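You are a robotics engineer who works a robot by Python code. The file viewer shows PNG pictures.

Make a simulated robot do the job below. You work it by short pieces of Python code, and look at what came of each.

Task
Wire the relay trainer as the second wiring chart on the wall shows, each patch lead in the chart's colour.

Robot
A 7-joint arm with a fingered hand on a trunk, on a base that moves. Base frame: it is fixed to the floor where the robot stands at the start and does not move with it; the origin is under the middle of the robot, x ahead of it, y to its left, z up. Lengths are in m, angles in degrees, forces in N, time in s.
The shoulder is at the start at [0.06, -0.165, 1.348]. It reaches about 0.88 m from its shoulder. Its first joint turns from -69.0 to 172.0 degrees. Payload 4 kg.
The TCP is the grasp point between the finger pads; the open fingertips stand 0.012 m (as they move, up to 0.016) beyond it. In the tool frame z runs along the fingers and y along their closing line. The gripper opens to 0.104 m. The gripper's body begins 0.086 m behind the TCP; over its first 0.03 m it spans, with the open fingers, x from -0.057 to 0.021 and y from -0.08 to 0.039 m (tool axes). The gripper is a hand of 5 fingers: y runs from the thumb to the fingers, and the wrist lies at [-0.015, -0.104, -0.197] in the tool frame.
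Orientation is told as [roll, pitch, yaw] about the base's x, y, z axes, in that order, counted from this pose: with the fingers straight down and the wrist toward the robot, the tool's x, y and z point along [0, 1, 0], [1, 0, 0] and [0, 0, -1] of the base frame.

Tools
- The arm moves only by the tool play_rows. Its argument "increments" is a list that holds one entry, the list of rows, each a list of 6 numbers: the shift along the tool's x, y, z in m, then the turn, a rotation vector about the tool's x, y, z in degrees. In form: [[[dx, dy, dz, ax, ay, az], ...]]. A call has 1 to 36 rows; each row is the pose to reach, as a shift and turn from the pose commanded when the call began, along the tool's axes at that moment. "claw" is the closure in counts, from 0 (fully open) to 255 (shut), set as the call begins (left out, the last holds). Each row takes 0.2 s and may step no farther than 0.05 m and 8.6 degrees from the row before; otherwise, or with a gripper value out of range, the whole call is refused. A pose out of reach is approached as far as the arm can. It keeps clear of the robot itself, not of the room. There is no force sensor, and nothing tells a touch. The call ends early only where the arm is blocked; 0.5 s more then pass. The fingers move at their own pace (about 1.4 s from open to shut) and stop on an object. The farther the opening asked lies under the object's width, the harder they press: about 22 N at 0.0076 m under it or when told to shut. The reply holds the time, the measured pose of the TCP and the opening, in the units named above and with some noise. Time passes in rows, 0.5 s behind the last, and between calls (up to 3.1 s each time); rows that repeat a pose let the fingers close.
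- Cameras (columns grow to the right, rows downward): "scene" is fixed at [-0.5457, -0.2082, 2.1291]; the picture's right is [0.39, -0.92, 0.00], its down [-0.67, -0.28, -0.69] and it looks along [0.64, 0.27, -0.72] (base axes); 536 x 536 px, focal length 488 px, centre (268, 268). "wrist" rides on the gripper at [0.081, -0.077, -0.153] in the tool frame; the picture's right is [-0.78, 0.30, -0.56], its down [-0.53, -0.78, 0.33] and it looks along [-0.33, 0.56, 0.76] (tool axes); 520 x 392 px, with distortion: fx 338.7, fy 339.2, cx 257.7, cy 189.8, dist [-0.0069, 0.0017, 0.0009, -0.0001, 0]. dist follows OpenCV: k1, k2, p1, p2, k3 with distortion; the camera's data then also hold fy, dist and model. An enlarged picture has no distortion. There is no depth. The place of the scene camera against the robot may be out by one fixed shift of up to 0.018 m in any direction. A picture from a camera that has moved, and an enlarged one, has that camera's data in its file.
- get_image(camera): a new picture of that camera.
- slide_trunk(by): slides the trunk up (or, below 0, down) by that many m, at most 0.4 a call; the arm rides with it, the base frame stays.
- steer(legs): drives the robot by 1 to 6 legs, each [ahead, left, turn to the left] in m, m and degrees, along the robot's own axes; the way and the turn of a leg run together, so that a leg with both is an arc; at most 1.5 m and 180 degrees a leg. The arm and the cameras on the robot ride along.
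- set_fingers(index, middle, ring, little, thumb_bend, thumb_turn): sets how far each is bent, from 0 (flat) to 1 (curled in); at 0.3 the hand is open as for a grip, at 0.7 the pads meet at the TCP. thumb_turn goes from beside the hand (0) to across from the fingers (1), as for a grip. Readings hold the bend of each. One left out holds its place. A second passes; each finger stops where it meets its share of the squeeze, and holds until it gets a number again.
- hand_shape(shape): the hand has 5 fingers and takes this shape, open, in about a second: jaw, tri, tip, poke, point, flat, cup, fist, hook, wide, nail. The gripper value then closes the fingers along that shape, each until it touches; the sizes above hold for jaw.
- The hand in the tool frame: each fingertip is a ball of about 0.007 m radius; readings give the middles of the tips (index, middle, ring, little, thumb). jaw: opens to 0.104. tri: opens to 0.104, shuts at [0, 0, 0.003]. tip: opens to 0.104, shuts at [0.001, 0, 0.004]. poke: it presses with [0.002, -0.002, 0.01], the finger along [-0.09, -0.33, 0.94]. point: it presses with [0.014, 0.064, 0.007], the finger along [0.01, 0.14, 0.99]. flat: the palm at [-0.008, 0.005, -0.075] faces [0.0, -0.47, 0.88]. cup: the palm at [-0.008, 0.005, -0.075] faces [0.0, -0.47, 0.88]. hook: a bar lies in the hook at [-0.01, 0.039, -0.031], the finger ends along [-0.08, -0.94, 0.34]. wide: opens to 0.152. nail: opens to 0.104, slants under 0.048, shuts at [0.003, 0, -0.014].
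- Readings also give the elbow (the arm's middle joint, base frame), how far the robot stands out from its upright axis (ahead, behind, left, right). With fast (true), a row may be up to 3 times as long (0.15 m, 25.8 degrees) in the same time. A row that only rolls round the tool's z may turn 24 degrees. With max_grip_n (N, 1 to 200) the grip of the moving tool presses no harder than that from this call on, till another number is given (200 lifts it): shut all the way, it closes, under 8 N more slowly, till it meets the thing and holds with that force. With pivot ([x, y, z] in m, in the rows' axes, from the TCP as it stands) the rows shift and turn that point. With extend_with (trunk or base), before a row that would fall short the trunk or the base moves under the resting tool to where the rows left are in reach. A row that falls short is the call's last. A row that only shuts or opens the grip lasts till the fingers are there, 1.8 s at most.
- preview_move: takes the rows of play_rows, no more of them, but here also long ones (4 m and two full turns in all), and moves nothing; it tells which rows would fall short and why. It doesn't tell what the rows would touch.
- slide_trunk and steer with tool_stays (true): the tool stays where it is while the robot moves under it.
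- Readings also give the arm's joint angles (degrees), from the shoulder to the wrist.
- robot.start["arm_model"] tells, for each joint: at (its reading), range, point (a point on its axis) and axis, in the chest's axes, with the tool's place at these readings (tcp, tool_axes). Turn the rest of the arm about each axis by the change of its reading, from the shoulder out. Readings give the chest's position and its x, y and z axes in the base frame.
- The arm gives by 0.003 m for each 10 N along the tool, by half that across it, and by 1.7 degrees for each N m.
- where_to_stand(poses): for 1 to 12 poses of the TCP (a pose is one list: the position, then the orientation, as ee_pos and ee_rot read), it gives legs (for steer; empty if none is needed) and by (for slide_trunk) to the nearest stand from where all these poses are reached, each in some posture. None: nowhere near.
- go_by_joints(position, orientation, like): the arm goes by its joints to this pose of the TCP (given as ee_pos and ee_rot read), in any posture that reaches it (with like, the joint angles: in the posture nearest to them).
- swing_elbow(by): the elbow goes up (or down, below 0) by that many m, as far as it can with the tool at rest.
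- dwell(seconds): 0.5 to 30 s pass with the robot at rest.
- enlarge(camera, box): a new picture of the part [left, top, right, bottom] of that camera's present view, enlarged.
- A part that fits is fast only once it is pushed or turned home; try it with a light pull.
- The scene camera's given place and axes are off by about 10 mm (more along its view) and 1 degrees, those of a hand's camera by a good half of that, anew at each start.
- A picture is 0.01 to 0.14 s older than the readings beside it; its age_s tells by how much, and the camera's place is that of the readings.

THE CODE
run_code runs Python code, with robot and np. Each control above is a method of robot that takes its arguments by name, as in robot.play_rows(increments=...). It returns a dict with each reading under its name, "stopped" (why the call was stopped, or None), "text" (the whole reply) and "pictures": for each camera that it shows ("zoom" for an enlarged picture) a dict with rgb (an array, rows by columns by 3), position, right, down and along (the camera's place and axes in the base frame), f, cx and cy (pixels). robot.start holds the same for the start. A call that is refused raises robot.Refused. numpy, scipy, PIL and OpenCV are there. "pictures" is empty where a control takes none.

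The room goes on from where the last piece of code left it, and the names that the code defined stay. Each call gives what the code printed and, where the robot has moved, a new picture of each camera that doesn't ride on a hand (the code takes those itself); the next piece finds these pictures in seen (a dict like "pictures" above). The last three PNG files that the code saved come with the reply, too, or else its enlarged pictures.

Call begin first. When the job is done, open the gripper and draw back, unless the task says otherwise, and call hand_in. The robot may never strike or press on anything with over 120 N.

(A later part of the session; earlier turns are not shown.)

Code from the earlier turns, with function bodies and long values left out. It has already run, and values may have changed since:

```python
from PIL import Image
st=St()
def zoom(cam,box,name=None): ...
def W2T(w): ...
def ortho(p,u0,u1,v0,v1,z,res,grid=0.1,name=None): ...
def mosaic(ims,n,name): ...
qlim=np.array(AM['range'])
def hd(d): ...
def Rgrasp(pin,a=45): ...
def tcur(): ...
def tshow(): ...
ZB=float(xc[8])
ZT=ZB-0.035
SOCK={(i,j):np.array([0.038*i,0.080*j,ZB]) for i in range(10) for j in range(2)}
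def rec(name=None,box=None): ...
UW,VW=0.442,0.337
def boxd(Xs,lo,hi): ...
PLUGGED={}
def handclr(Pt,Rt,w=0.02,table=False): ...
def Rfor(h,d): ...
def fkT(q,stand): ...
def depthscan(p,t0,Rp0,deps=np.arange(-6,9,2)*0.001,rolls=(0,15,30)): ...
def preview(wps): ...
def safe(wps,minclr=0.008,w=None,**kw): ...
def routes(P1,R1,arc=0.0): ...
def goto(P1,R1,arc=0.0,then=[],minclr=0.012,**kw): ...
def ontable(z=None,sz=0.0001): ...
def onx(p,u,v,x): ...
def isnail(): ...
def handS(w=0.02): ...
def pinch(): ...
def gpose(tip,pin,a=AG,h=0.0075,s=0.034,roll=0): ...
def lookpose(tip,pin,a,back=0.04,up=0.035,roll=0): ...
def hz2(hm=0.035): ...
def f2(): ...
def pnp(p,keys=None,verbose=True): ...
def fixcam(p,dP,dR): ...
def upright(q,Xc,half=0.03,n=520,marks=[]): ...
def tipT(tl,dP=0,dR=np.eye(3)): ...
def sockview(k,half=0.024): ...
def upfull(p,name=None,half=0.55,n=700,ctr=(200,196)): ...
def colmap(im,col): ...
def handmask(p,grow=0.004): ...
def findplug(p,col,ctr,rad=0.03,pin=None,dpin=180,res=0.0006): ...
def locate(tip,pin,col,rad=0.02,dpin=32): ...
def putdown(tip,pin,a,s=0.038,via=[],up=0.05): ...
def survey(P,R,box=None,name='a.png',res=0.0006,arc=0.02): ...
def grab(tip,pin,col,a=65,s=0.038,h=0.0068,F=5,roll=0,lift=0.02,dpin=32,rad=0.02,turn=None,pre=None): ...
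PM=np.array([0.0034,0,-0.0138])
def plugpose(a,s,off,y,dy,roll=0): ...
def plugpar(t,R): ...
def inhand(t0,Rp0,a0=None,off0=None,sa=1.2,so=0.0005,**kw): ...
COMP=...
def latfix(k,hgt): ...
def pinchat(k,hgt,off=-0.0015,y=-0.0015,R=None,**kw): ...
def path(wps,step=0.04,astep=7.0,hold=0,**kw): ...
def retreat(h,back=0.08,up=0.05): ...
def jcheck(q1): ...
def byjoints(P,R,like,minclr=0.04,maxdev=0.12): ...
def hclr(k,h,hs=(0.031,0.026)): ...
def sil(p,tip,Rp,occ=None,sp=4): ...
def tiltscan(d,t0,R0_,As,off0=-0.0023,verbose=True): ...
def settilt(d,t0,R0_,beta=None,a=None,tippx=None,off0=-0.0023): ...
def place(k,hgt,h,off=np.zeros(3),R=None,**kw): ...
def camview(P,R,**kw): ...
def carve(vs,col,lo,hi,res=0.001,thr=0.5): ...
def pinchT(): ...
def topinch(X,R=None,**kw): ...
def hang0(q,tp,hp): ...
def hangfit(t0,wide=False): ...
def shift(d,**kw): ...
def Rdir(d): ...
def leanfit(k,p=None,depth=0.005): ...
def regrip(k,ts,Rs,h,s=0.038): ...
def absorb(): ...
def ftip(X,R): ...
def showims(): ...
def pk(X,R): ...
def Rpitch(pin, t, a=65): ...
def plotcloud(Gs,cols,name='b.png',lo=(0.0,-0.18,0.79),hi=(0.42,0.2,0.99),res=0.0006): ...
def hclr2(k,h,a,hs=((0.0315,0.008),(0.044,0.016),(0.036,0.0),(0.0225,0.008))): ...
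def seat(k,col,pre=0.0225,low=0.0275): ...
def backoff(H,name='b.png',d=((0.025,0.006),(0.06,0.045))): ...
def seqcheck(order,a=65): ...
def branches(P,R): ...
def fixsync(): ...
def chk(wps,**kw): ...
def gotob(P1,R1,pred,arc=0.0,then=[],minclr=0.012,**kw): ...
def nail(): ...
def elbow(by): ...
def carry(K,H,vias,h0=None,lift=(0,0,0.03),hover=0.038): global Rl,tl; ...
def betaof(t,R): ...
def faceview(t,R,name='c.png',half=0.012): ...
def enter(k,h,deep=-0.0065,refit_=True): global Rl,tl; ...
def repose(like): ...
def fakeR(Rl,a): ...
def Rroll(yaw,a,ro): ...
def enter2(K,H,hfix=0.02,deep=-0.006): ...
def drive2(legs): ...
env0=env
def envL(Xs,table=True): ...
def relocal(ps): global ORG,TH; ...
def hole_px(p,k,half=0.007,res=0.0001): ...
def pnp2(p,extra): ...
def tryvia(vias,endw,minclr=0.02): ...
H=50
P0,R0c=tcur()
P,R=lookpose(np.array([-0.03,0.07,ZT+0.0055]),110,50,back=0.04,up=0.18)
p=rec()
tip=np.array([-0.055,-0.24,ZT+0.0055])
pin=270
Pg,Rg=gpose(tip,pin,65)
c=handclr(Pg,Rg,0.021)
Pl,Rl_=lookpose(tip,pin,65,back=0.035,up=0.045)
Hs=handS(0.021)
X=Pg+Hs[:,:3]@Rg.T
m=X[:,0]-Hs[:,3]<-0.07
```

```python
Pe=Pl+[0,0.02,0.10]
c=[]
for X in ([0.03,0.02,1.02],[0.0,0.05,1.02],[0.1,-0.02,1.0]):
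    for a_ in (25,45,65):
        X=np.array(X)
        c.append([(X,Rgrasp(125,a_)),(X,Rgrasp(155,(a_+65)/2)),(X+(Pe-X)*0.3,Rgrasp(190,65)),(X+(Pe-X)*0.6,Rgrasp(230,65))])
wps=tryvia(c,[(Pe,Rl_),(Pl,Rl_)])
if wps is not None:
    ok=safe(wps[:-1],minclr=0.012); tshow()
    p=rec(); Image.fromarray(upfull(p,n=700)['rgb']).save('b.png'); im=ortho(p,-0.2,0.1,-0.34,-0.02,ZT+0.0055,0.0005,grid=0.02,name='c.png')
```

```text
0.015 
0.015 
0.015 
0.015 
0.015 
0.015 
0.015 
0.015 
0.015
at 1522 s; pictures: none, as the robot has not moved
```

```python
wps=tryvia(c,[(Pe,Rl_),(Pl,Rl_)],minclr=0.012)
if wps is not None:
    ok=safe(wps[:-1],minclr=0.02); tshow()
    p=rec(); Image.fromarray(upfull(p,n=700)['rgb']).save('b.png'); im=ortho(p,-0.2,0.1,-0.34,-0.02,ZT+0.0055,0.0005,grid=0.02,name='c.png')
```

```text
0.015 every row is in reach
t 1529.1 T [-0.0571 -0.1551  0.938 ] cmd-meas mm [2.1 0.5 0.2] deg [-0.2 -0.1 -0.3] w 0.0215 q [43.3, 64.8, -66.3, 95.2, 113.8, -78.4, -65.7] elbT [ 0.168 -0.334  1.216]
at 1529 s; pictures: scene, b.png, c.png
```

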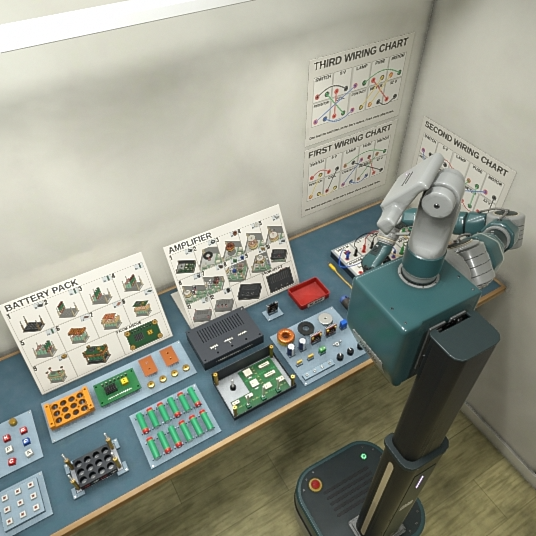

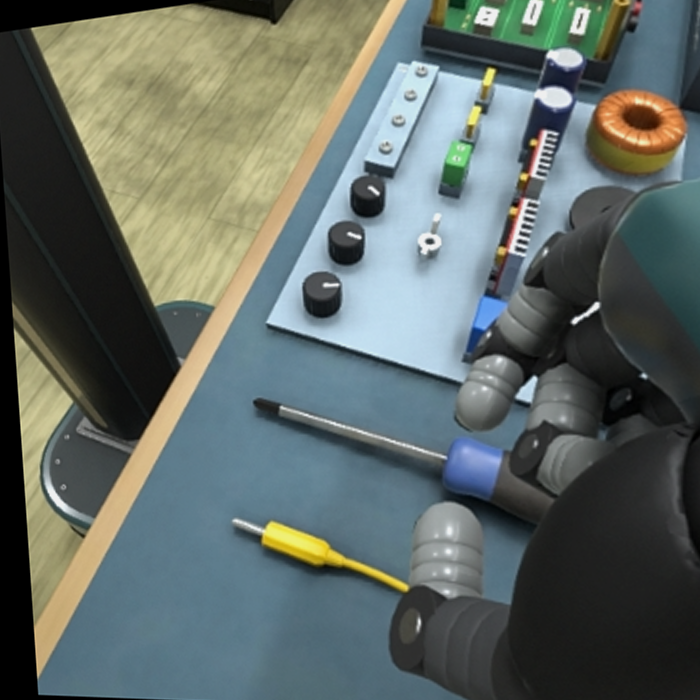

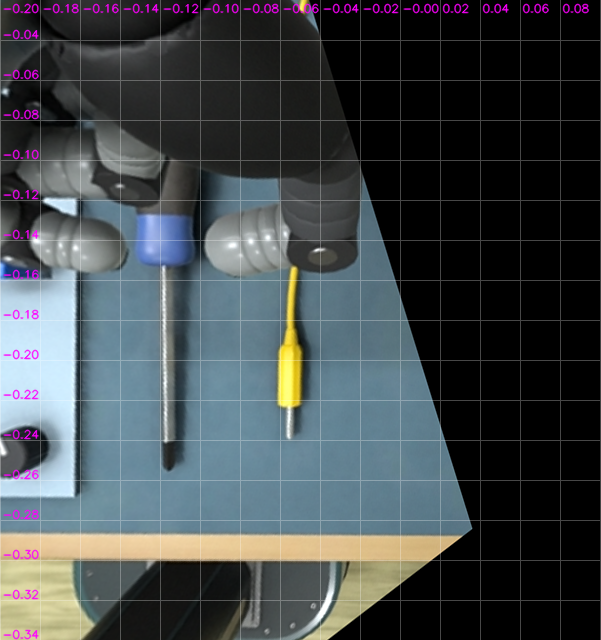

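```python
sc,tip,pin=findplug(p,'yellow',(-0.055,-0.21),0.02); print(sc,tip,pin, W2T(p['position']))
def capd(Xs,a,b,r):
    a=np.array(a);b=np.array(b); d=b-a; t=np.clip(((Xs-a)@d)/(d@d),0,1); return np.linalg.norm(Xs-a-t[...,None]*d,axis=-1)-r
def envY(Xs,table=True):
    Xs=np.asarray(Xs); u,v,z=Xs[...,0],Xs[...,1],Xs[...,2]
    L=[UW-u,VW-v,boxd(Xs,[-0.03,-0.026,0.7],[0.372,0.148,ZB]),boxd(Xs,[-3,0.13,0.7],[-0.16,0.35,1.08]),boxd(Xs,[-3,-0.28,0.7],[-0.155,0.2,ZT+0.035]),boxd(Xs,[-3,-0.02,0.7],[-0.10,0.2,ZT+0.035]),
       capd(Xs,[-0.114,-0.255,ZT+0.006],[-0.112,-0.15,ZT+0.013],0.005),capd(Xs,[-0.112,-0.142,ZT+0.015],[-0.112,-0.04,ZT+0.016],0.0165)]
    L+=[boxd(Xs,lo,hi) for lo,hi in COMP]
    for k in PLUGGED:
        c=SOCK[k]; r=np.hypot(u-c[0],v-c[1])
        L.append(np.hypot(np.maximum(r-0.0058,0),np.maximum(z-ZB-0.029,0))); L.append(np.hypot(np.maximum(r-0.003,0),np.maximum(z-ZB-0.0375,0)))
    if table: L.append(boxd(Xs,[-3,-0.305,0.7],[0.45,0.35,ZT]))
    return np.minimum.reduce(L)
env=envY
Pg,Rg=gpose(tip,pin,65,0.0066,0.038); w=st.last['grip_width']
for dz in (0,0.005,0.01,0.02,0.03):
    c=handclr(Pg+[0,0,dz],Rg,w); print(dz,np.round(np.sort(c)[:4]*1000,1),handS(w)[c.argmin()])
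print(st.last['fingertips'])
```

```text
1.0512692 [-0.0556 -0.2398  0.8055] 268 [ 0.0086 -0.1587  1.1006]
0 [6.  6.7 6.9 8. ] [ 0.006   0.043  -0.0289  0.0083]
0.005 [8.6 9.2 9.7 9.8] [-0.0273  0.0333 -0.0479  0.009 ]
0.01 [10.3 11.  12.5 13. ] [-0.027  0.034 -0.034  0.008]
0.02 [13.5 17.1 17.3 18.9] [-0.027  0.034 -0.034  0.008]
0.03 [18.9 23.  24.4 25.9] [-0.027  0.034 -0.034  0.008]
[[0.0018, 0.0183, -0.0141], [-0.0085, -0.0039, -0.0473], [-0.0252, -0.0067, -0.0541], [-0.0358, -0.0081, -0.0623], [0.0032, -0.0184, -0.0149]]
at 1529 s; pictures: none, as the robot has not moved
```

```python
Pl,Rl_=lookpose(tip,pin,65,back=0.035,up=0.045)
if safe([(Pl,Rl_)],minclr=0.008,step=0.02,hold=1):
    st.a0=65; g=grab(tip,pin,'yellow',F=17,h=0.0066)
    if g is not None: tl,Rl=g
    showims(); tshow(); Image.fromarray(upfull(rec(),n=600)['rgb']).save('b.png')
```

```text
look 1.02 [-0.0547 -0.2373  0.8055] -90.7 moved 1.2 {'n': 162, 'inl': 0.92, 'med': 0.05}
near [-0.0551 -0.2378  0.8056] -90.7 {'n': 165, 'inl': 0.93, 'med': 0.15}
inhand a 65.7 s,off,y [37.2 -2.3 -2.5] dy 0.011 gap 20.5 sc 0.78 {'n': 169, 'inl': 0.82, 'med': 0.18}
t 1537.7 T [-0.0579 -0.2057  0.813 ] cmd-meas mm [ 2.3  2.4 -0.7] deg [-0.2 -0.1  0.1] w 0.0056 q [31.1, 59.8, -70.3, 86.1, 110.4, -66.5, -77.0] elbT [ 0.151 -0.351  1.171]
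at 1538 s; pictures: scene, c.png, b.png
```

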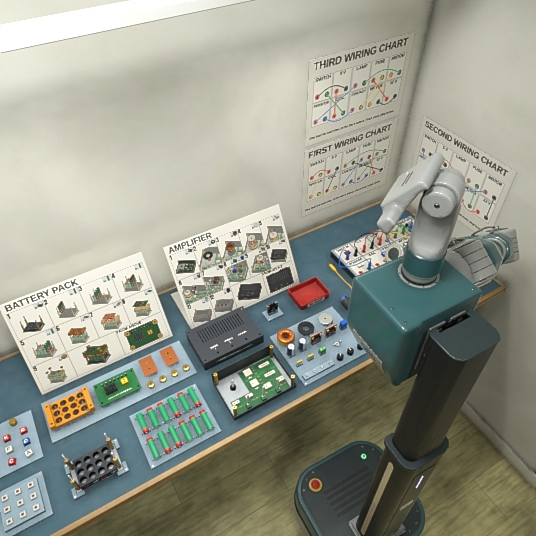

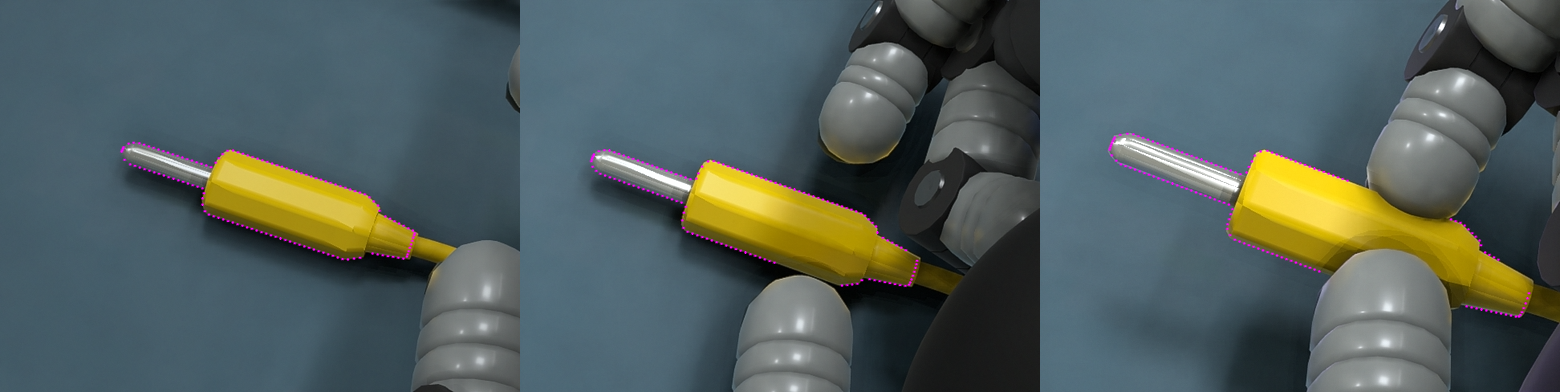

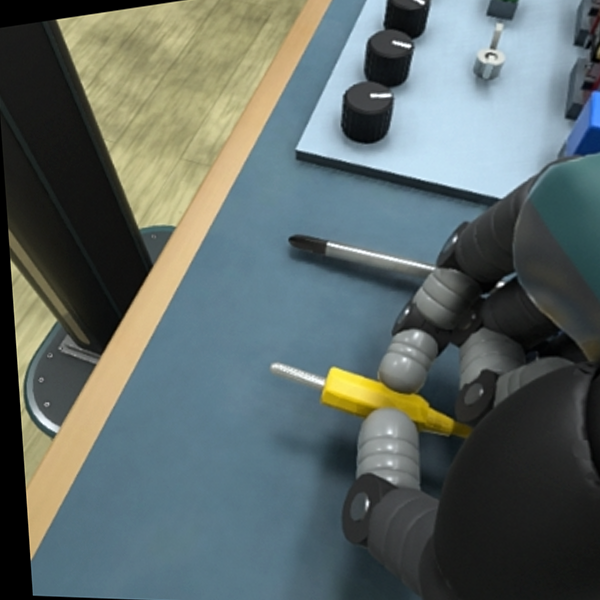

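```python
wps=[pk([-0.04,-0.215,0.85],Rpitch(270,0,65)),pk([-0.01,-0.28,0.855],Rpitch(275,10,65)),pk([0.03,-0.31,0.86],Rpitch(280,15,65))]
print(safe(wps,minclr=0.008,step=0.012,astep=5,hold=1)); tshow(); zoom('scene',[300,220,400,320],'c.png')
```

```text
True
t 1541.0 T [ 0.0288 -0.3115  0.8469] cmd-meas mm [ 1.   2.4 -1.1] deg [ 0.2 -0.3 -0.3] w 0.0056 q [16.5, 85.0, -69.4, 105.0, 116.7, -51.3, -105.4] elbT [ 0.201 -0.436  1.285]
at 1541 s; pictures: scene, c.png
```

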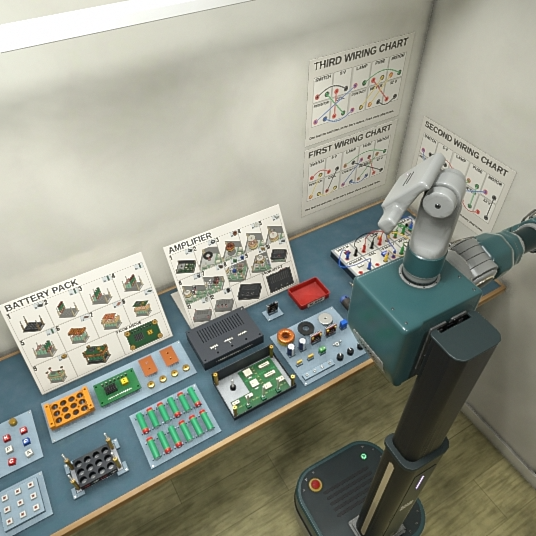

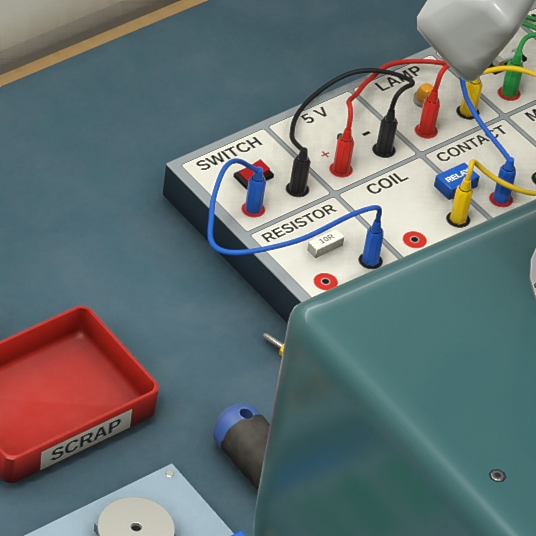

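```python
wps=[pk([0.10,-0.335,0.86],Rpitch(285,15,65)),pk([0.19,-0.32,0.86],Rpitch(285,20,65)),pk([0.26,-0.27,0.86],Rpitch(285,25,65))]
for w_ in wps: print(branches(*w_))
print(safe(wps,minclr=0.008,step=0.012,astep=5,hold=1)); tshow(); Image.fromarray(upfull(rec(),n=600)['rgb']).save('b.png')
```

```text
[([65, 5, 122, 96, 91, 91, -32], 24), ([-19, 87, -35, 96, -59, 59, 58], 46), ([-19, 87, -35, 96, 121, -59, -122], 42), ([65, 5, 122, 96, -89, -91, 148], 23)]
[([67, 22, 124, 78, 83, 91, -30], 22), ([33, 87, -89, 78, -46, 65, 38], 49), ([-31, 82, -15, 78, 123, -71, -137], 34), ([67, 22, 124, 78, -97, -91, 150], 21)]
[([65, 35, 128, 53, 80, 95, -19], 19), ([47, 78, -101, 53, -37, 77, 24], 38), ([-3, 70, -20, 53, 109, -90, -146], 25), ([60, 32, 120, 53, -89, -100, 160], 11)]
True
t 1546.6 T [ 0.2576 -0.2684  0.8461] cmd-meas mm [1.5 1.7 0.1] deg [-0.1  0.1 -0. ] w 0.0056 q [19.4, 79.1, -63.1, 56.3, 131.0, -78.9, -150.0] elbT [ 0.196 -0.419  1.254]
at 1547 s; pictures: scene, b.png
```

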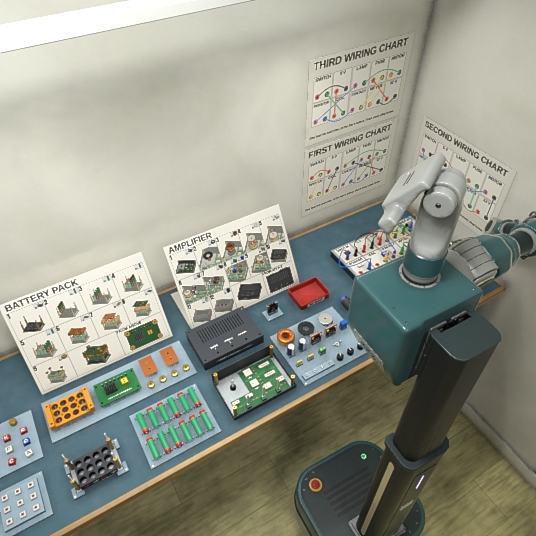

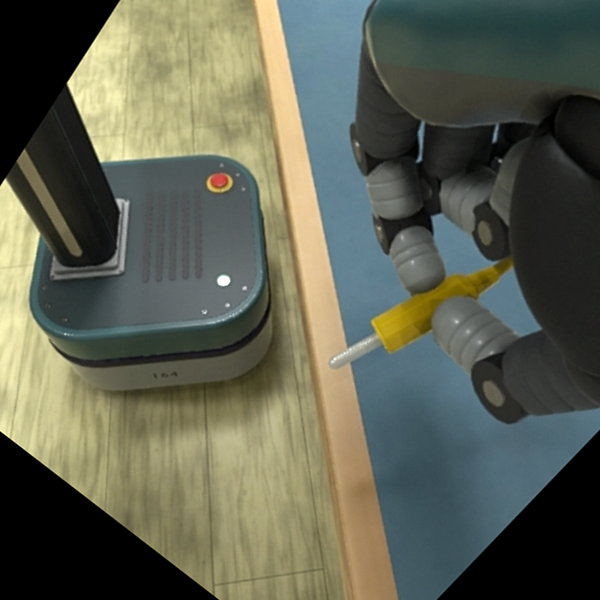

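```python
env=env0
K=(2,0)
print([(h,hclr(K,h).tolist()) for h in (15,20,25,30,35,40,45,50)])
wps=[pk([0.22,-0.23,0.89],Rpitch(280,35,65)),pk([0.19,-0.20,0.905],Rpitch(280,55,65)),pk([0.17,-0.18,0.915],Rpitch(280,75,65))]
for w_ in wps: print(branches(*w_))
print(safe(wps,minclr=0.008,step=0.012,astep=5,hold=1)); tshow(); p=rec(); Image.fromarray(upfull(p,n=600)['rgb']).save('b.png')
```

```text
[(15, [14.6, 21.7, 16.5]), (20, [12.3, 19.7, 14.2]), (25, [10.2, 18.0, 12.2]), (30, [8.5, 15.7, 9.5]), (35, [6.4, 13.6, 7.0]), (40, [4.2, 12.0, 5.1]), (45, [2.6, 10.4, 3.8]), (50, [0.2, 7.7, 0.9])]
[([75, 30, 127, 68, 85, 96, -26], 19), ([50, 86, -98, 68, -33, 67, 28], 47), ([-21, 73, -2, 68, 119, -80, -140], 31), ([75, 30, 127, 68, -95, -96, 154], 18)]
[([79, 31, 131, 77, 92, 100, -43], 15), ([-31, 60, 21, 77, -66, 79, 32], 34), ([-26, 53, 27, 77, 105, -86, -145], 26), ([79, 31, 131, 77, -88, -100, 137], 15)]
[([-45, 91, -15, 79, 11, 58, -25], 20), ([-30, 48, 30, 79, -63, 79, 18], 35), ([-15, 34, 44, 79, 94, -98, -157], 14), ([79, 35, 138, 79, -83, -106, 121], 8)]
True
t 1552.0 T [ 0.1644 -0.1692  0.9078] cmd-meas mm [3.4 1.8 0.9] deg [ 0.  -0.  -0.2] w 0.0053 q [-22.8, 39.0, 38.2, 80.5, 103.1, -89.4, -157.4] elbT [ 0.082 -0.533  1.081]
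at 1552 s; pictures: scene, b.png
```

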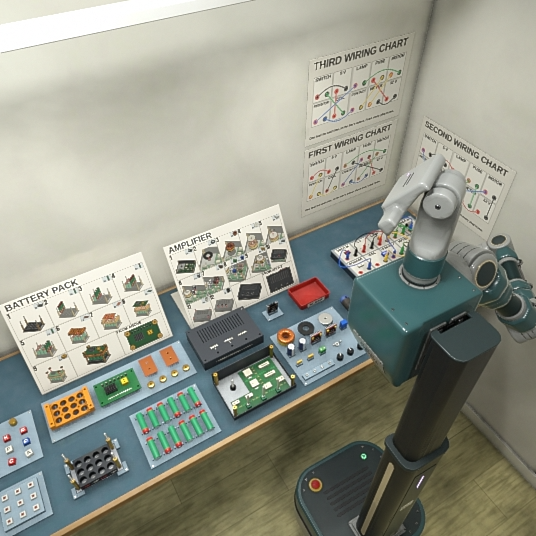

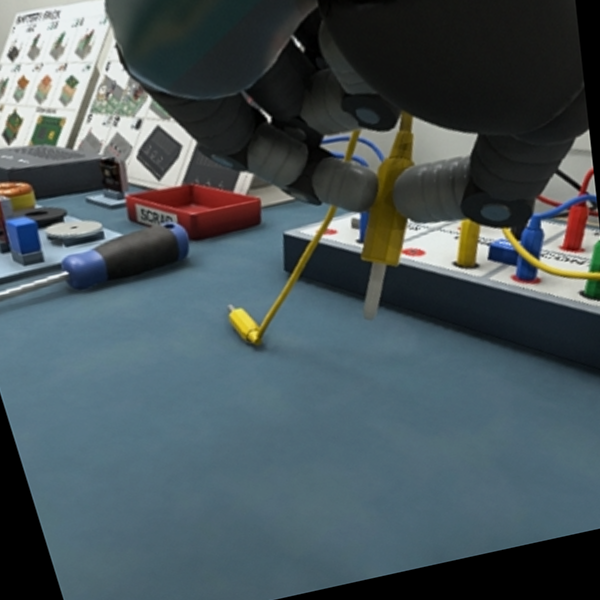

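```python
print(findplug(p,'yellow',(0.0,-0.12),0.05))
H=25
for h in (70,50,25):
    Rh=Rfor(h,Rl[:,2]); print(h,branches(np.array([0.12,-0.11,0.875])-Rh@tl,Rh),branches(SOCK[K]+[0,0,0.03]-Rh@PM,Rh))
carry(K,H,[(0.13,-0.12,0.872),(0.085,-0.05,0.88)],h0=60,lift=(0,0,0.003))
```

```text
(np.float32(0.8467202), array([-0.0009, -0.0967,  0.8055]), np.int64(152))
70 [([-13, 85, -48, 99, 70, 39, -77], 45), ([-24, 19, 36, 99, -85, 53, 28], 41), ([-21, 15, 39, 99, 91, -58, -151], 20), ([-13, 85, -48, 99, -110, -39, 103], 45)] [([30, 69, -82, 84, 73, 30, -78], 60), ([-8, 54, -21, 84, -6, 15, -23], 58), ([-7, 19, 21, 84, 88, -44, -153], 18), ([30, 69, -82, 84, -107, -30, 102], 57)]
50 [([25, 84, -89, 108, 111, 49, -107], 36), ([-28, 15, 29, 108, -105, 29, 51], 36), ([-28, 15, 29, 108, 75, -29, -129], 36), ([25, 84, -89, 108, -69, -49, 73], 36)] [([11, 63, -57, 92, 118, 32, -125], 45), ([-12, 21, 10, 92, -122, 16, 67], 41), ([-13, 34, -3, 92, 14, -7, -56], 51), ([30, 66, -82, 92, -60, -40, 63], 51)]
25 [([-24, 62, -23, 113, 136, 55, -144], 27), ([-15, -11, 37, 113, -149, 29, 72], 11), ([-24, 5, 23, 113, 0, -23, -61], 28), ([38, 76, -100, 113, -38, -72, 57], 30)] [([7, 50, -46, 94, 140, 54, -149], 22), ([3, -17, 38, 94, -156, 20, 63], 6), ([-2, -10, 28, 94, 6, -18, -90], 13), ([34, 58, -84, 94, -32, -65, 48], 49)]
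[(15, [14.6, 21.7, 16.5]), (20, [12.3, 19.7, 14.2]), (25, [10.2, 18.0, 12.2]), (30, [8.5, 15.7, 9.5]), (35, [6.4, 13.6, 7.0])]
t 1555.2 T [ 0.1306 -0.1102  0.9076] cmd-meas mm [ 3.1  1.6 -0.9] deg [-0.1 -0.2 -0. ] w 0.0052 q [-24.1, 10.9, 39.4, 103.6, 86.3, -48.6, -146.4] elbT [-0.062 -0.569  1.016] 
inhand a 65.9 s,off,y [37.4 -2.2 -2.5] dy 0.029 gap 20.4 sc 0.8 {'n': 173, 'inl': 0.76, 'med': 0.36}
t 1559.2 T [0.0839 0.006  0.9083] cmd-meas mm [ 1.8  1.2 -0.4] deg [ 0.1 -0.4 -0.2] w 0.0049 q [2.0, 50.1, -34.9, 103.9, 147.0, 55.3, -162.6] elbT [ 0.118 -0.427  1.1  ] 
pnp [(0, 0), (2, 0)] d mm [-0.8  1.1  0.5] deg [ 0.07  0.14 -0.06] res 0.01
inhand a 65.6 s,off,y [36.8 -2.1 -2.5] dy 0.039 gap 20.4 sc 0.7 {'n': 168, 'inl': 0.7, 'med': 0.42}
[10.3 17.5 12.1]
at 1559 s; pictures: scene, b.png, c.png
```

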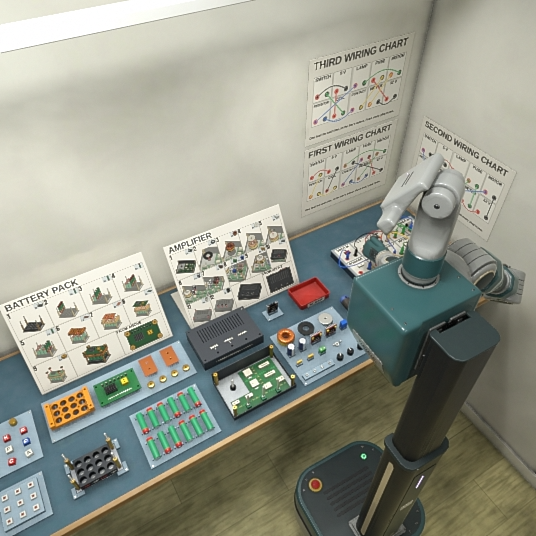

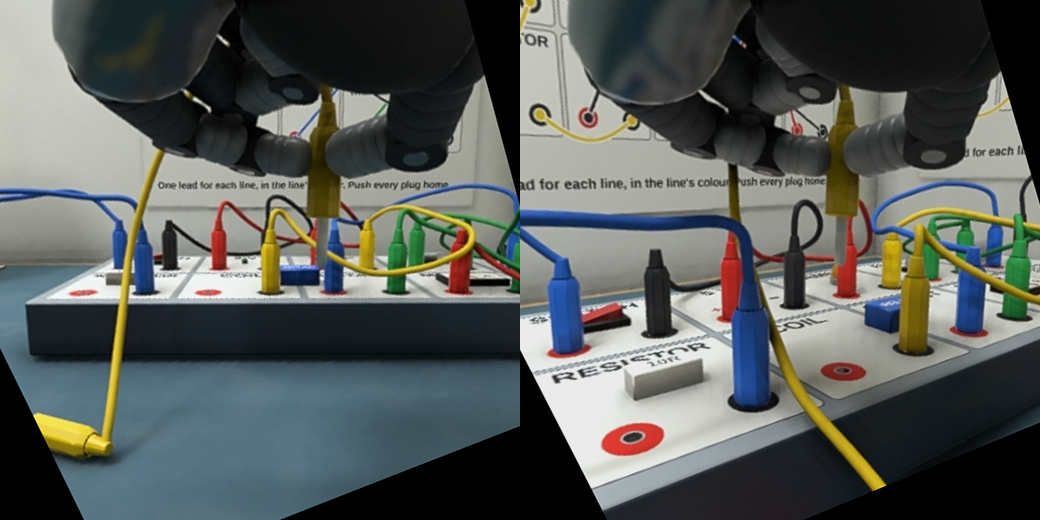

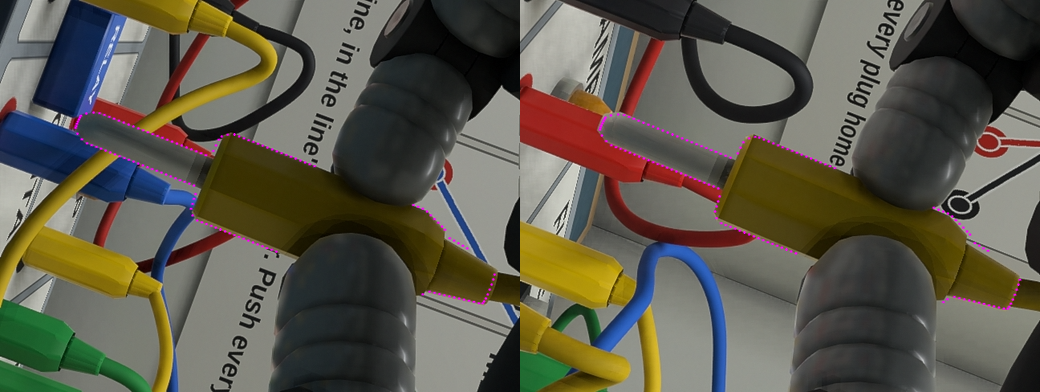

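```python
print(betaof(tl,Rl)); d=faceview(tl,Rl)
R2_=Rfor(H,Rl[:,2]); print(preview([(SOCK[K]+[0,0,0.01]-R2_@tl,R2_),(SOCK[K]+[0,0,-0.018]-R2_@tl,R2_)])); print(qlim)
```

```text
-4.8653309501992625
every row is in reach
[[ -66.  170.]
 [ -23.  147.]
 [-147.  147.]
 [   2.  144.]
 [-164.  164.]
 [-115.  115.]
 [-172.  172.]]
at 1559 s; pictures: scene, c.png
```

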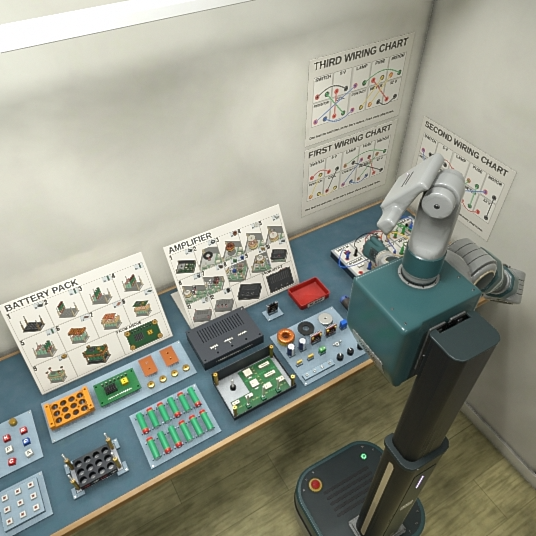

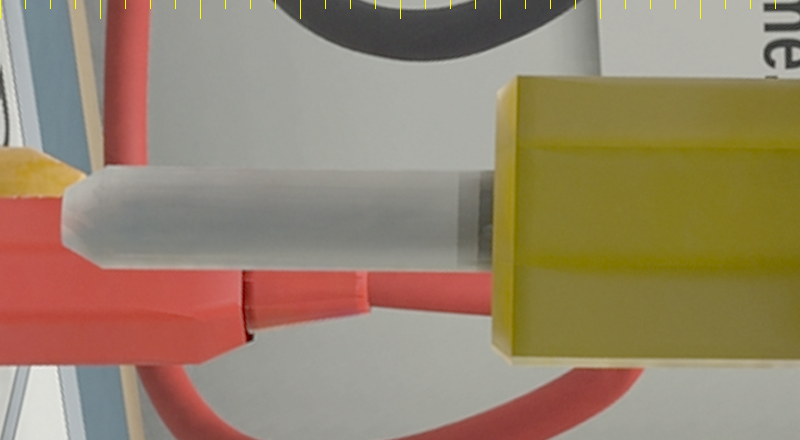

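```python
t2,R2=settilt(st.ih,tl,Rl,beta=-0.5); print(np.round((t2-tl)*1000,2))
tl,Rl=t2,R2; st.a0=plugpar(tl,Rl)[0]; Rl=fakeR(Rl,min(st.a0,68.5)); print(hclr(K,H))
R2_=Rfor(H,Rl[:,2]); txt=preview([(SOCK[K]+[0,0,0.02]-R2_@tl,R2_),(SOCK[K]+[0,0,-0.018]-R2_@tl,R2_)]); print(txt)
if 'every row' in txt:
    place(K,0.02,H,step=0.006,hold=2); tshow(); p=rec(); dP,dR=pnp(p); Image.fromarray(upfull(p,n=600)['rgb']).save('b.png')
```

```text
settilt [69.7314  0.0368 -0.0023 -0.0025  0.0125] beta -0.5 {'n': 169, 'inl': 0.73, 'med': 0.49}
[ 1.02 -0.96 -2.27]
[10.  16.7 11.5]
every row is in reach
t 1560.5 T [0.0846 0.0048 0.8901] cmd-meas mm [ 2.5  1.6 -0.6] deg [ 0.  -0.1 -0.2] w 0.0049 q [1.3, 47.4, -35.8, 99.5, 139.1, 54.0, -158.5] elbT [ 0.107 -0.431  1.09 ] 
pnp [(0, 0), (2, 0)] d mm [-0.4  0.8  0.3] deg [ 0.04  0.1  -0.03] res 0.01
at 1561 s; pictures: scene, b.png
```

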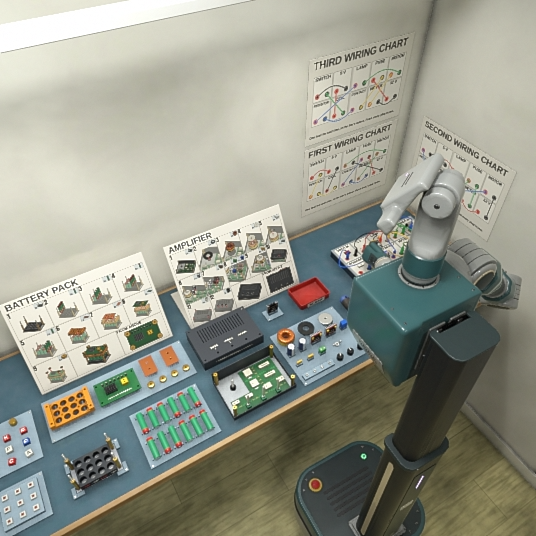

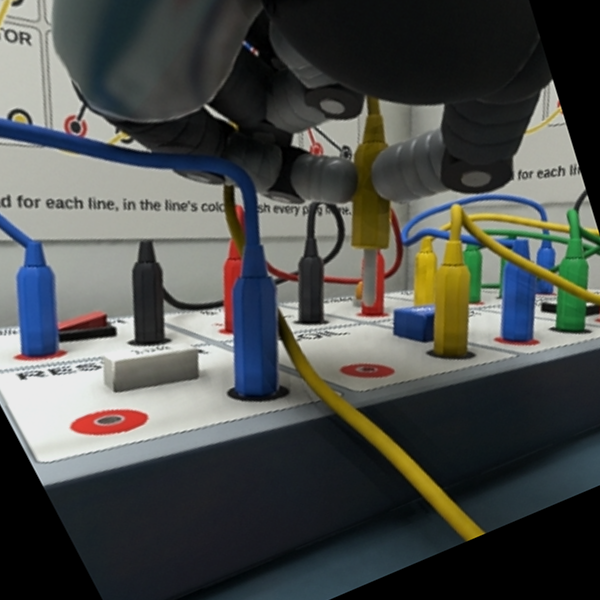

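```python
enter2(K,H,hfix=0.018)
```

```text
pnp [(0, 0), (2, 0)] d mm [-0.7  1.3  0.6] deg [ 0.05  0.1  -0.03] res 0.01
latfix mm [-0.12  0.04 -0.22]
t 1563.4 T [0.0847 0.005  0.8684] cmd-meas mm [ 2.5  1.2 -0.8] deg [ 0.1 -0.2 -0.2] w 0.0049 q [1.4, 45.4, -36.6, 95.4, 135.8, 52.3, -155.7] elbT [ 0.1   -0.43   1.081] 
t 1564.3 T [0.0852 0.0043 0.8649] cmd-meas mm [ 2.   2.  -1.3] deg [ 0.1 -0.2 -0.3] w 0.0049 q [1.5, 45.0, -36.8, 94.8, 135.1, 52.0, -155.2] elbT [ 0.097 -0.432  1.077]
at 1564 s; pictures: scene, c.png
```

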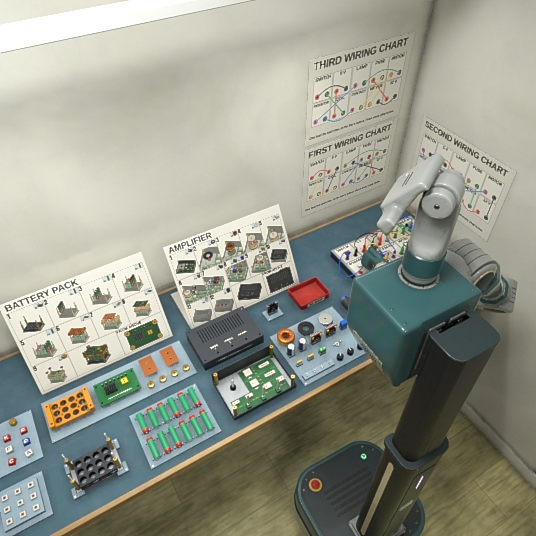

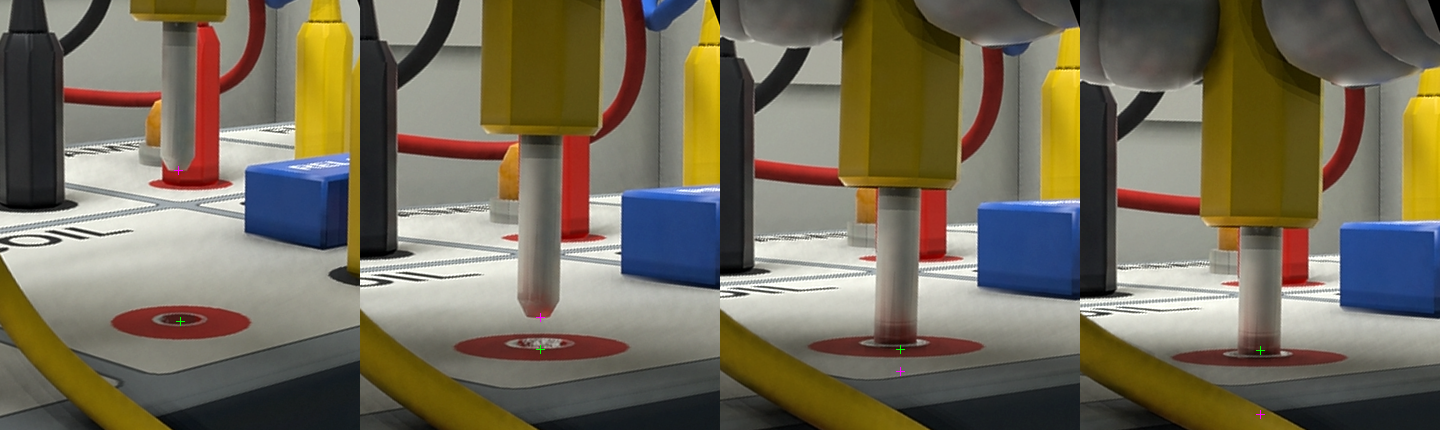

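```python
ims=seat(K,'yellow',pre=0.0235); mosaic(ims,4,'c.png'); Image.fromarray(upfull(rec(),n=600)['rgb']).save('b.png')
```

```text
0.0 [0.76, 1.0, 1.0, 1.0, 0.5, 1.0] [[5.6, 5.0, -10.8], [-8.6, -3.4, -56.1], [-24.0, -7.3, -64.6], [2.8, -7.7, -16.5]]
t 1573.5 T [0.0859 0.0048 0.8693] cmd-meas mm [ 1.8  0.6 -9. ] deg [-0.5 -0.1 -0.2] w 0.0 q [1.7, 45.2, -36.7, 94.6, 135.0, 51.8, -154.7] elbT [ 0.103 -0.431  1.078]
at 1577 s; pictures: scene, c.png, b.png
```

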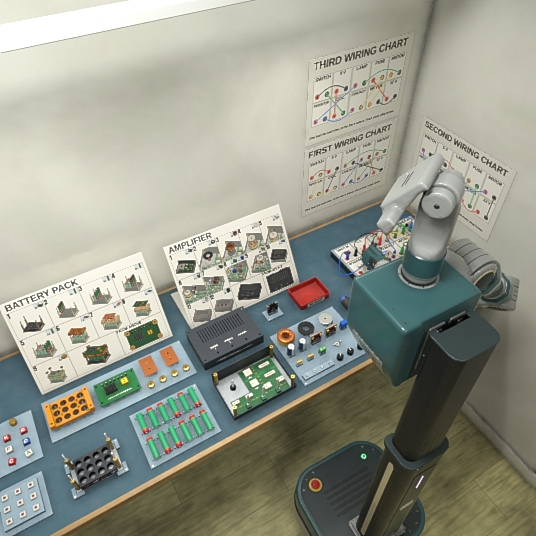

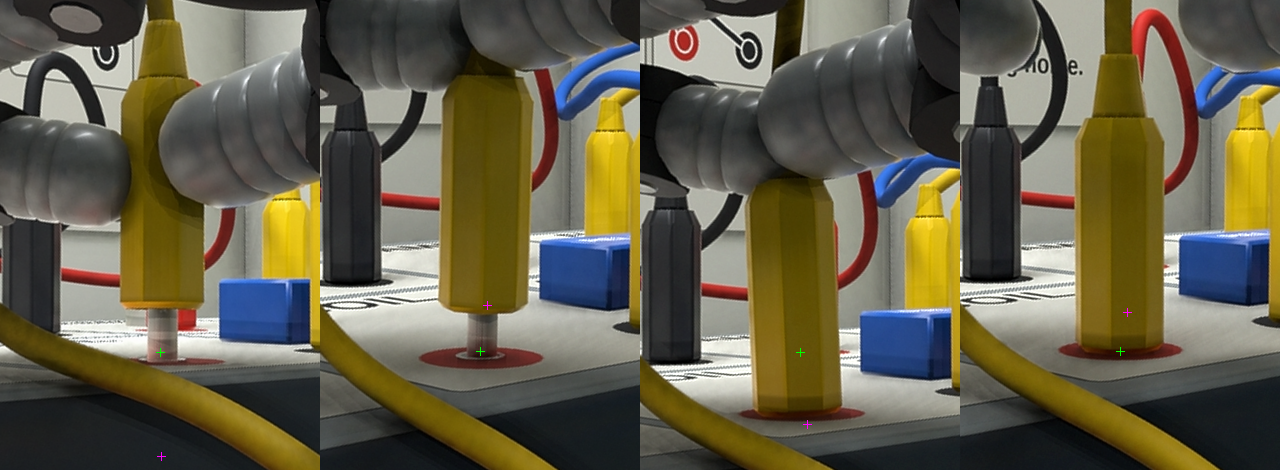

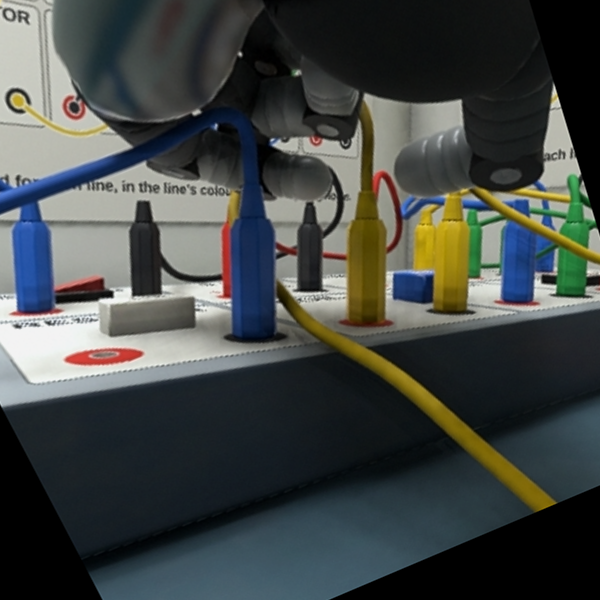

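```python
P0,R0c=tcur(); w=st.last['grip_width']
for hh in (25,40,55):
    print(hh,[round(handclr(P0-b*hd(hh)+[0,0,u],R0c,w).min()*1000,1) for b,u in ((0,0),(0.012,0.006),(0.025,0.014),(0.04,0.025),(0.07,0.04))])
backoff(35,d=((0.025,0.016),(0.07,0.04)))
```

```text
25 [np.float64(8.0), np.float64(13.6), np.float64(12.0), np.float64(22.6), np.float64(41.3)]
40 [np.float64(8.0), np.float64(12.4), np.float64(11.6), np.float64(22.1), np.float64(42.3)]
55 [np.float64(8.0), np.float64(10.0), np.float64(11.6), np.float64(21.6), np.float64(46.0)]
at 1579 s; pictures: scene, b.png
```

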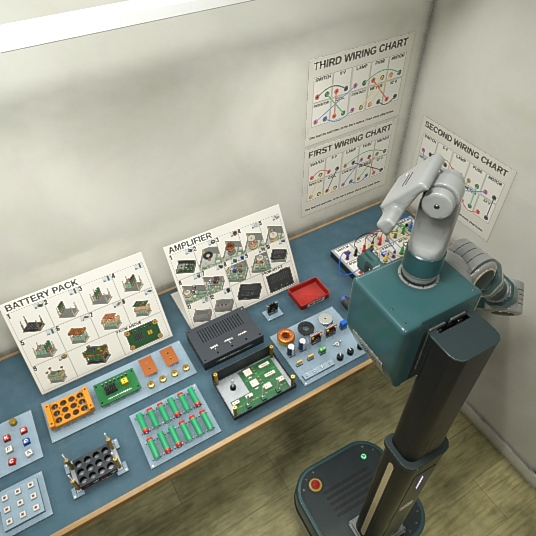

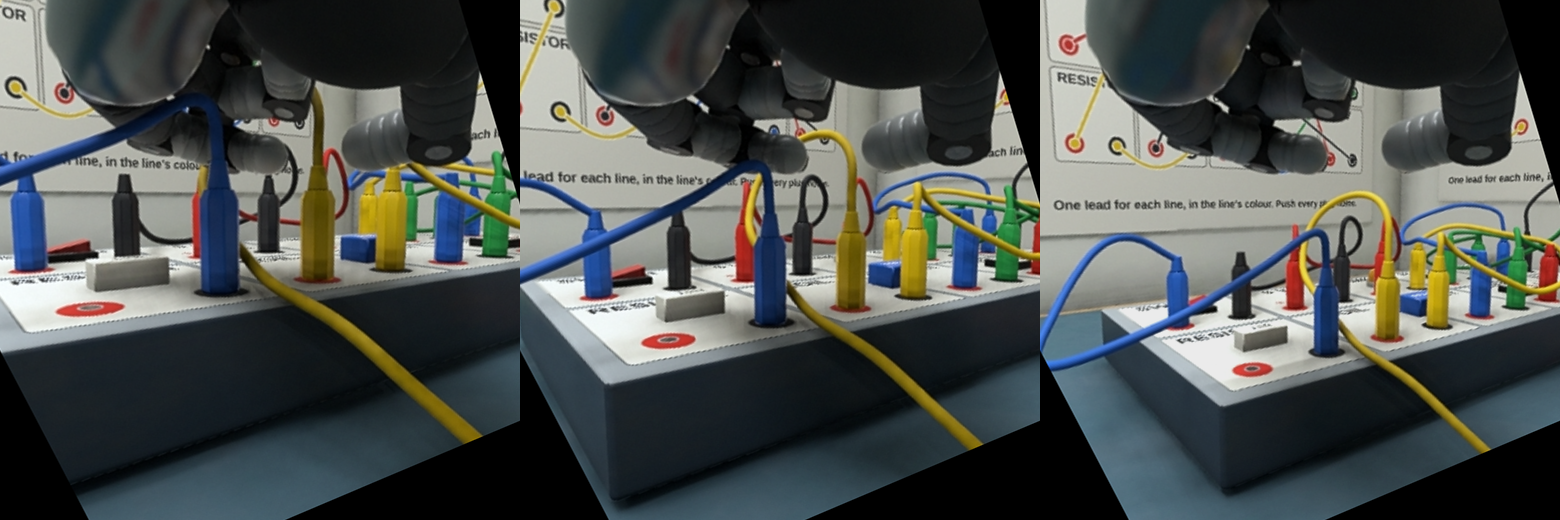

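```python
st.dP=np.zeros(3); st.dR=np.eye(3)
P0,R0c=tcur(); print(safe([(P0+[0.0,-0.02,0.05],Rfor(45,Rl[:,2]))],step=0.02))
zoom('scene',[310,220,400,310],'a.png')
c=[]
Pe,Re=lookpose(np.array([0.0,-0.05,ZT+0.0055]),175,65,back=0.05,up=0.17)
for X in ([0.05,0.02,1.02],[0.0,0.05,1.02],[0.1,-0.02,1.0]):
    for a_ in (25,45):
        X=np.array(X)
        c.append([(X,Rgrasp(60,25)),(X,Rgrasp(95,a_)),(X,Rgrasp(125,a_)),(X,Rgrasp(155,(a_+65)/2))])
wps=tryvia(c,[(Pe,Re)])
if wps is not None:
    ok=safe(wps,minclr=0.02); tshow()
    p=rec(); Image.fromarray(upfull(p,n=700)['rgb']).save('b.png'); im=ortho(p,-0.16,0.16,-0.2,0.12,ZT+0.0055,0.0005,grid=0.02,name='c.png')
```

```text
True
0.089 every row is in reach
t 1592.6 T [ 0.0775 -0.0593  0.9632] cmd-meas mm [2.6 2.3 0. ] deg [ 0.1 -0.3 -0. ] w 0.0204 q [94.0, 89.3, -128.7, 102.2, 111.1, -14.8, 1.6] elbT [ 0.206 -0.434  1.318]
at 1593 s; pictures: scene, a.png, b.png, c.png
```

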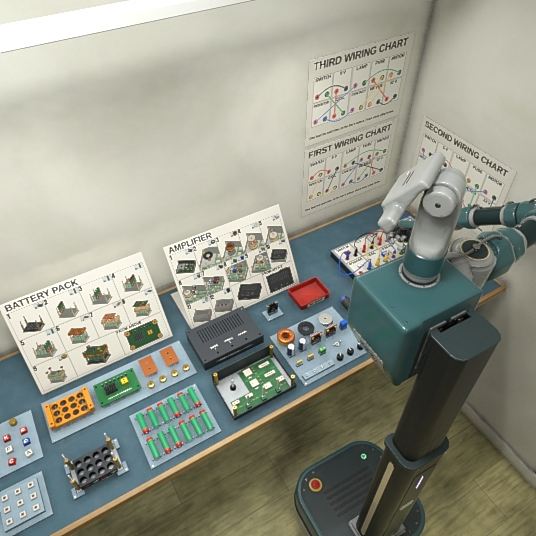

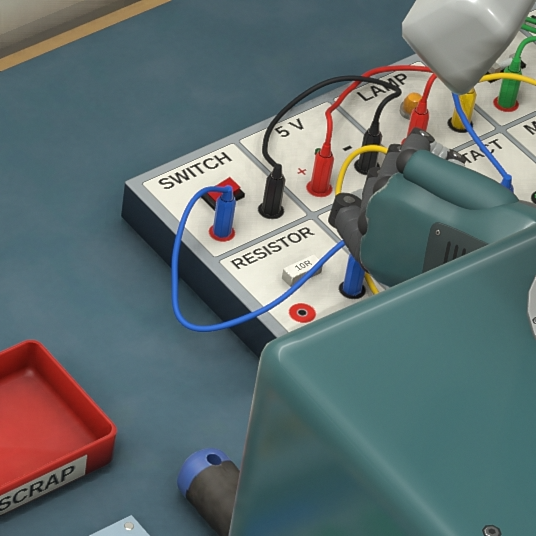

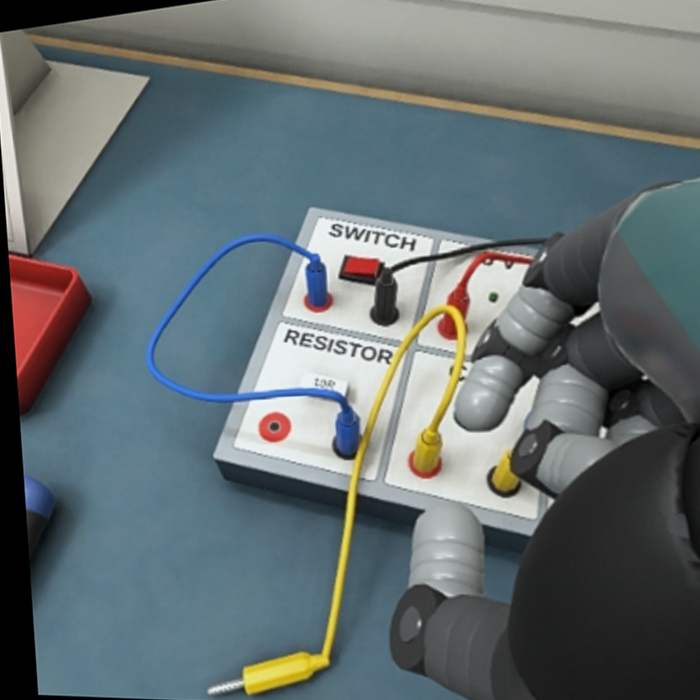

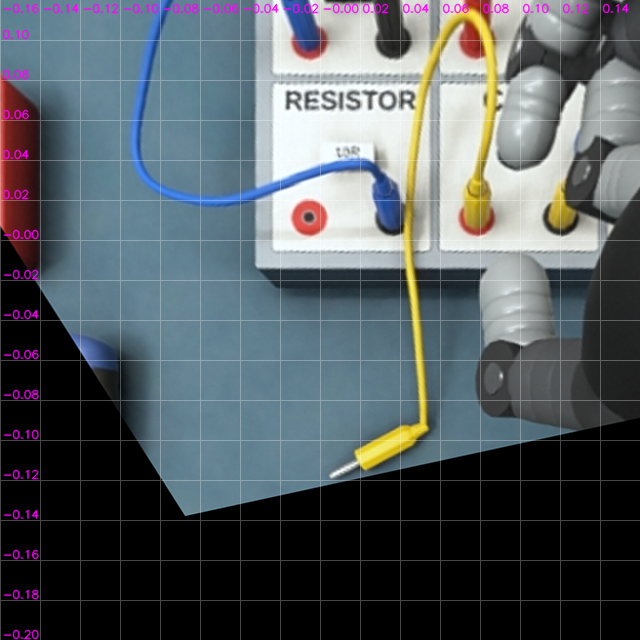

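```python
tip=np.array([0.005,-0.119,ZT+0.0055]); pin=207
Pg,Rg=gpose(tip,pin,65,0.0066,0.038); w=st.last['grip_width']; c=handclr(Pg,Rg,w); print(c.min(),handS(w)[c.argmin()],branches(Pg,Rg))
Pl,Rl_=lookpose(tip,pin,65,back=0.025,up=0.05)
print(preview([(Pl+[0,0,0.04],Rl_),(Pl,Rl_),(Pg,Rg)]))
if safe([(Pl+[0,0,0.04],Rl_),(Pl,Rl_)],minclr=0.008,step=0.02,hold=1):
    st.a0=65; g=grab(tip,pin,'yellow',F=17,h=0.0066)
    if g is not None: tl,Rl=g
    showims(); tshow()
```

```text
0.011457712546710384 [-0.046  0.026 -0.08   0.011] [([61, 65, -122, 73, 8, 32, 85], 25), ([36, 67, -84, 73, -24, 33, 106], 62), ([-1, 51, -18, 73, 104, -53, -51], 59), ([61, 3, 122, 73, -46, -95, -117], 20)]
every row is in reach
look 1.02 [ 0.0049 -0.1189  0.8055] -151.9 moved 1.3 {'n': 148, 'inl': 0.97, 'med': 0.05}
near [ 0.0054 -0.1174  0.8056] -153.9 {'n': 160, 'inl': 0.86, 'med': 0.21}
inhand a 65.8 s,off,y [39.2 -2.2 -2.3] dy -0.038 gap 20.8 sc 0.89 {'n': 177, 'inl': 0.95, 'med': 0.15}
t 1601.3 T [ 0.0337 -0.1037  0.8121] cmd-meas mm [2.2 2.3 0.2] deg [-0.  -0.4  0. ] w 0.0055 q [33.1, 70.3, -78.8, 78.4, 150.0, -31.6, -67.7] elbT [ 0.18  -0.377  1.215]
at 1601 s; pictures: scene, c.png
```

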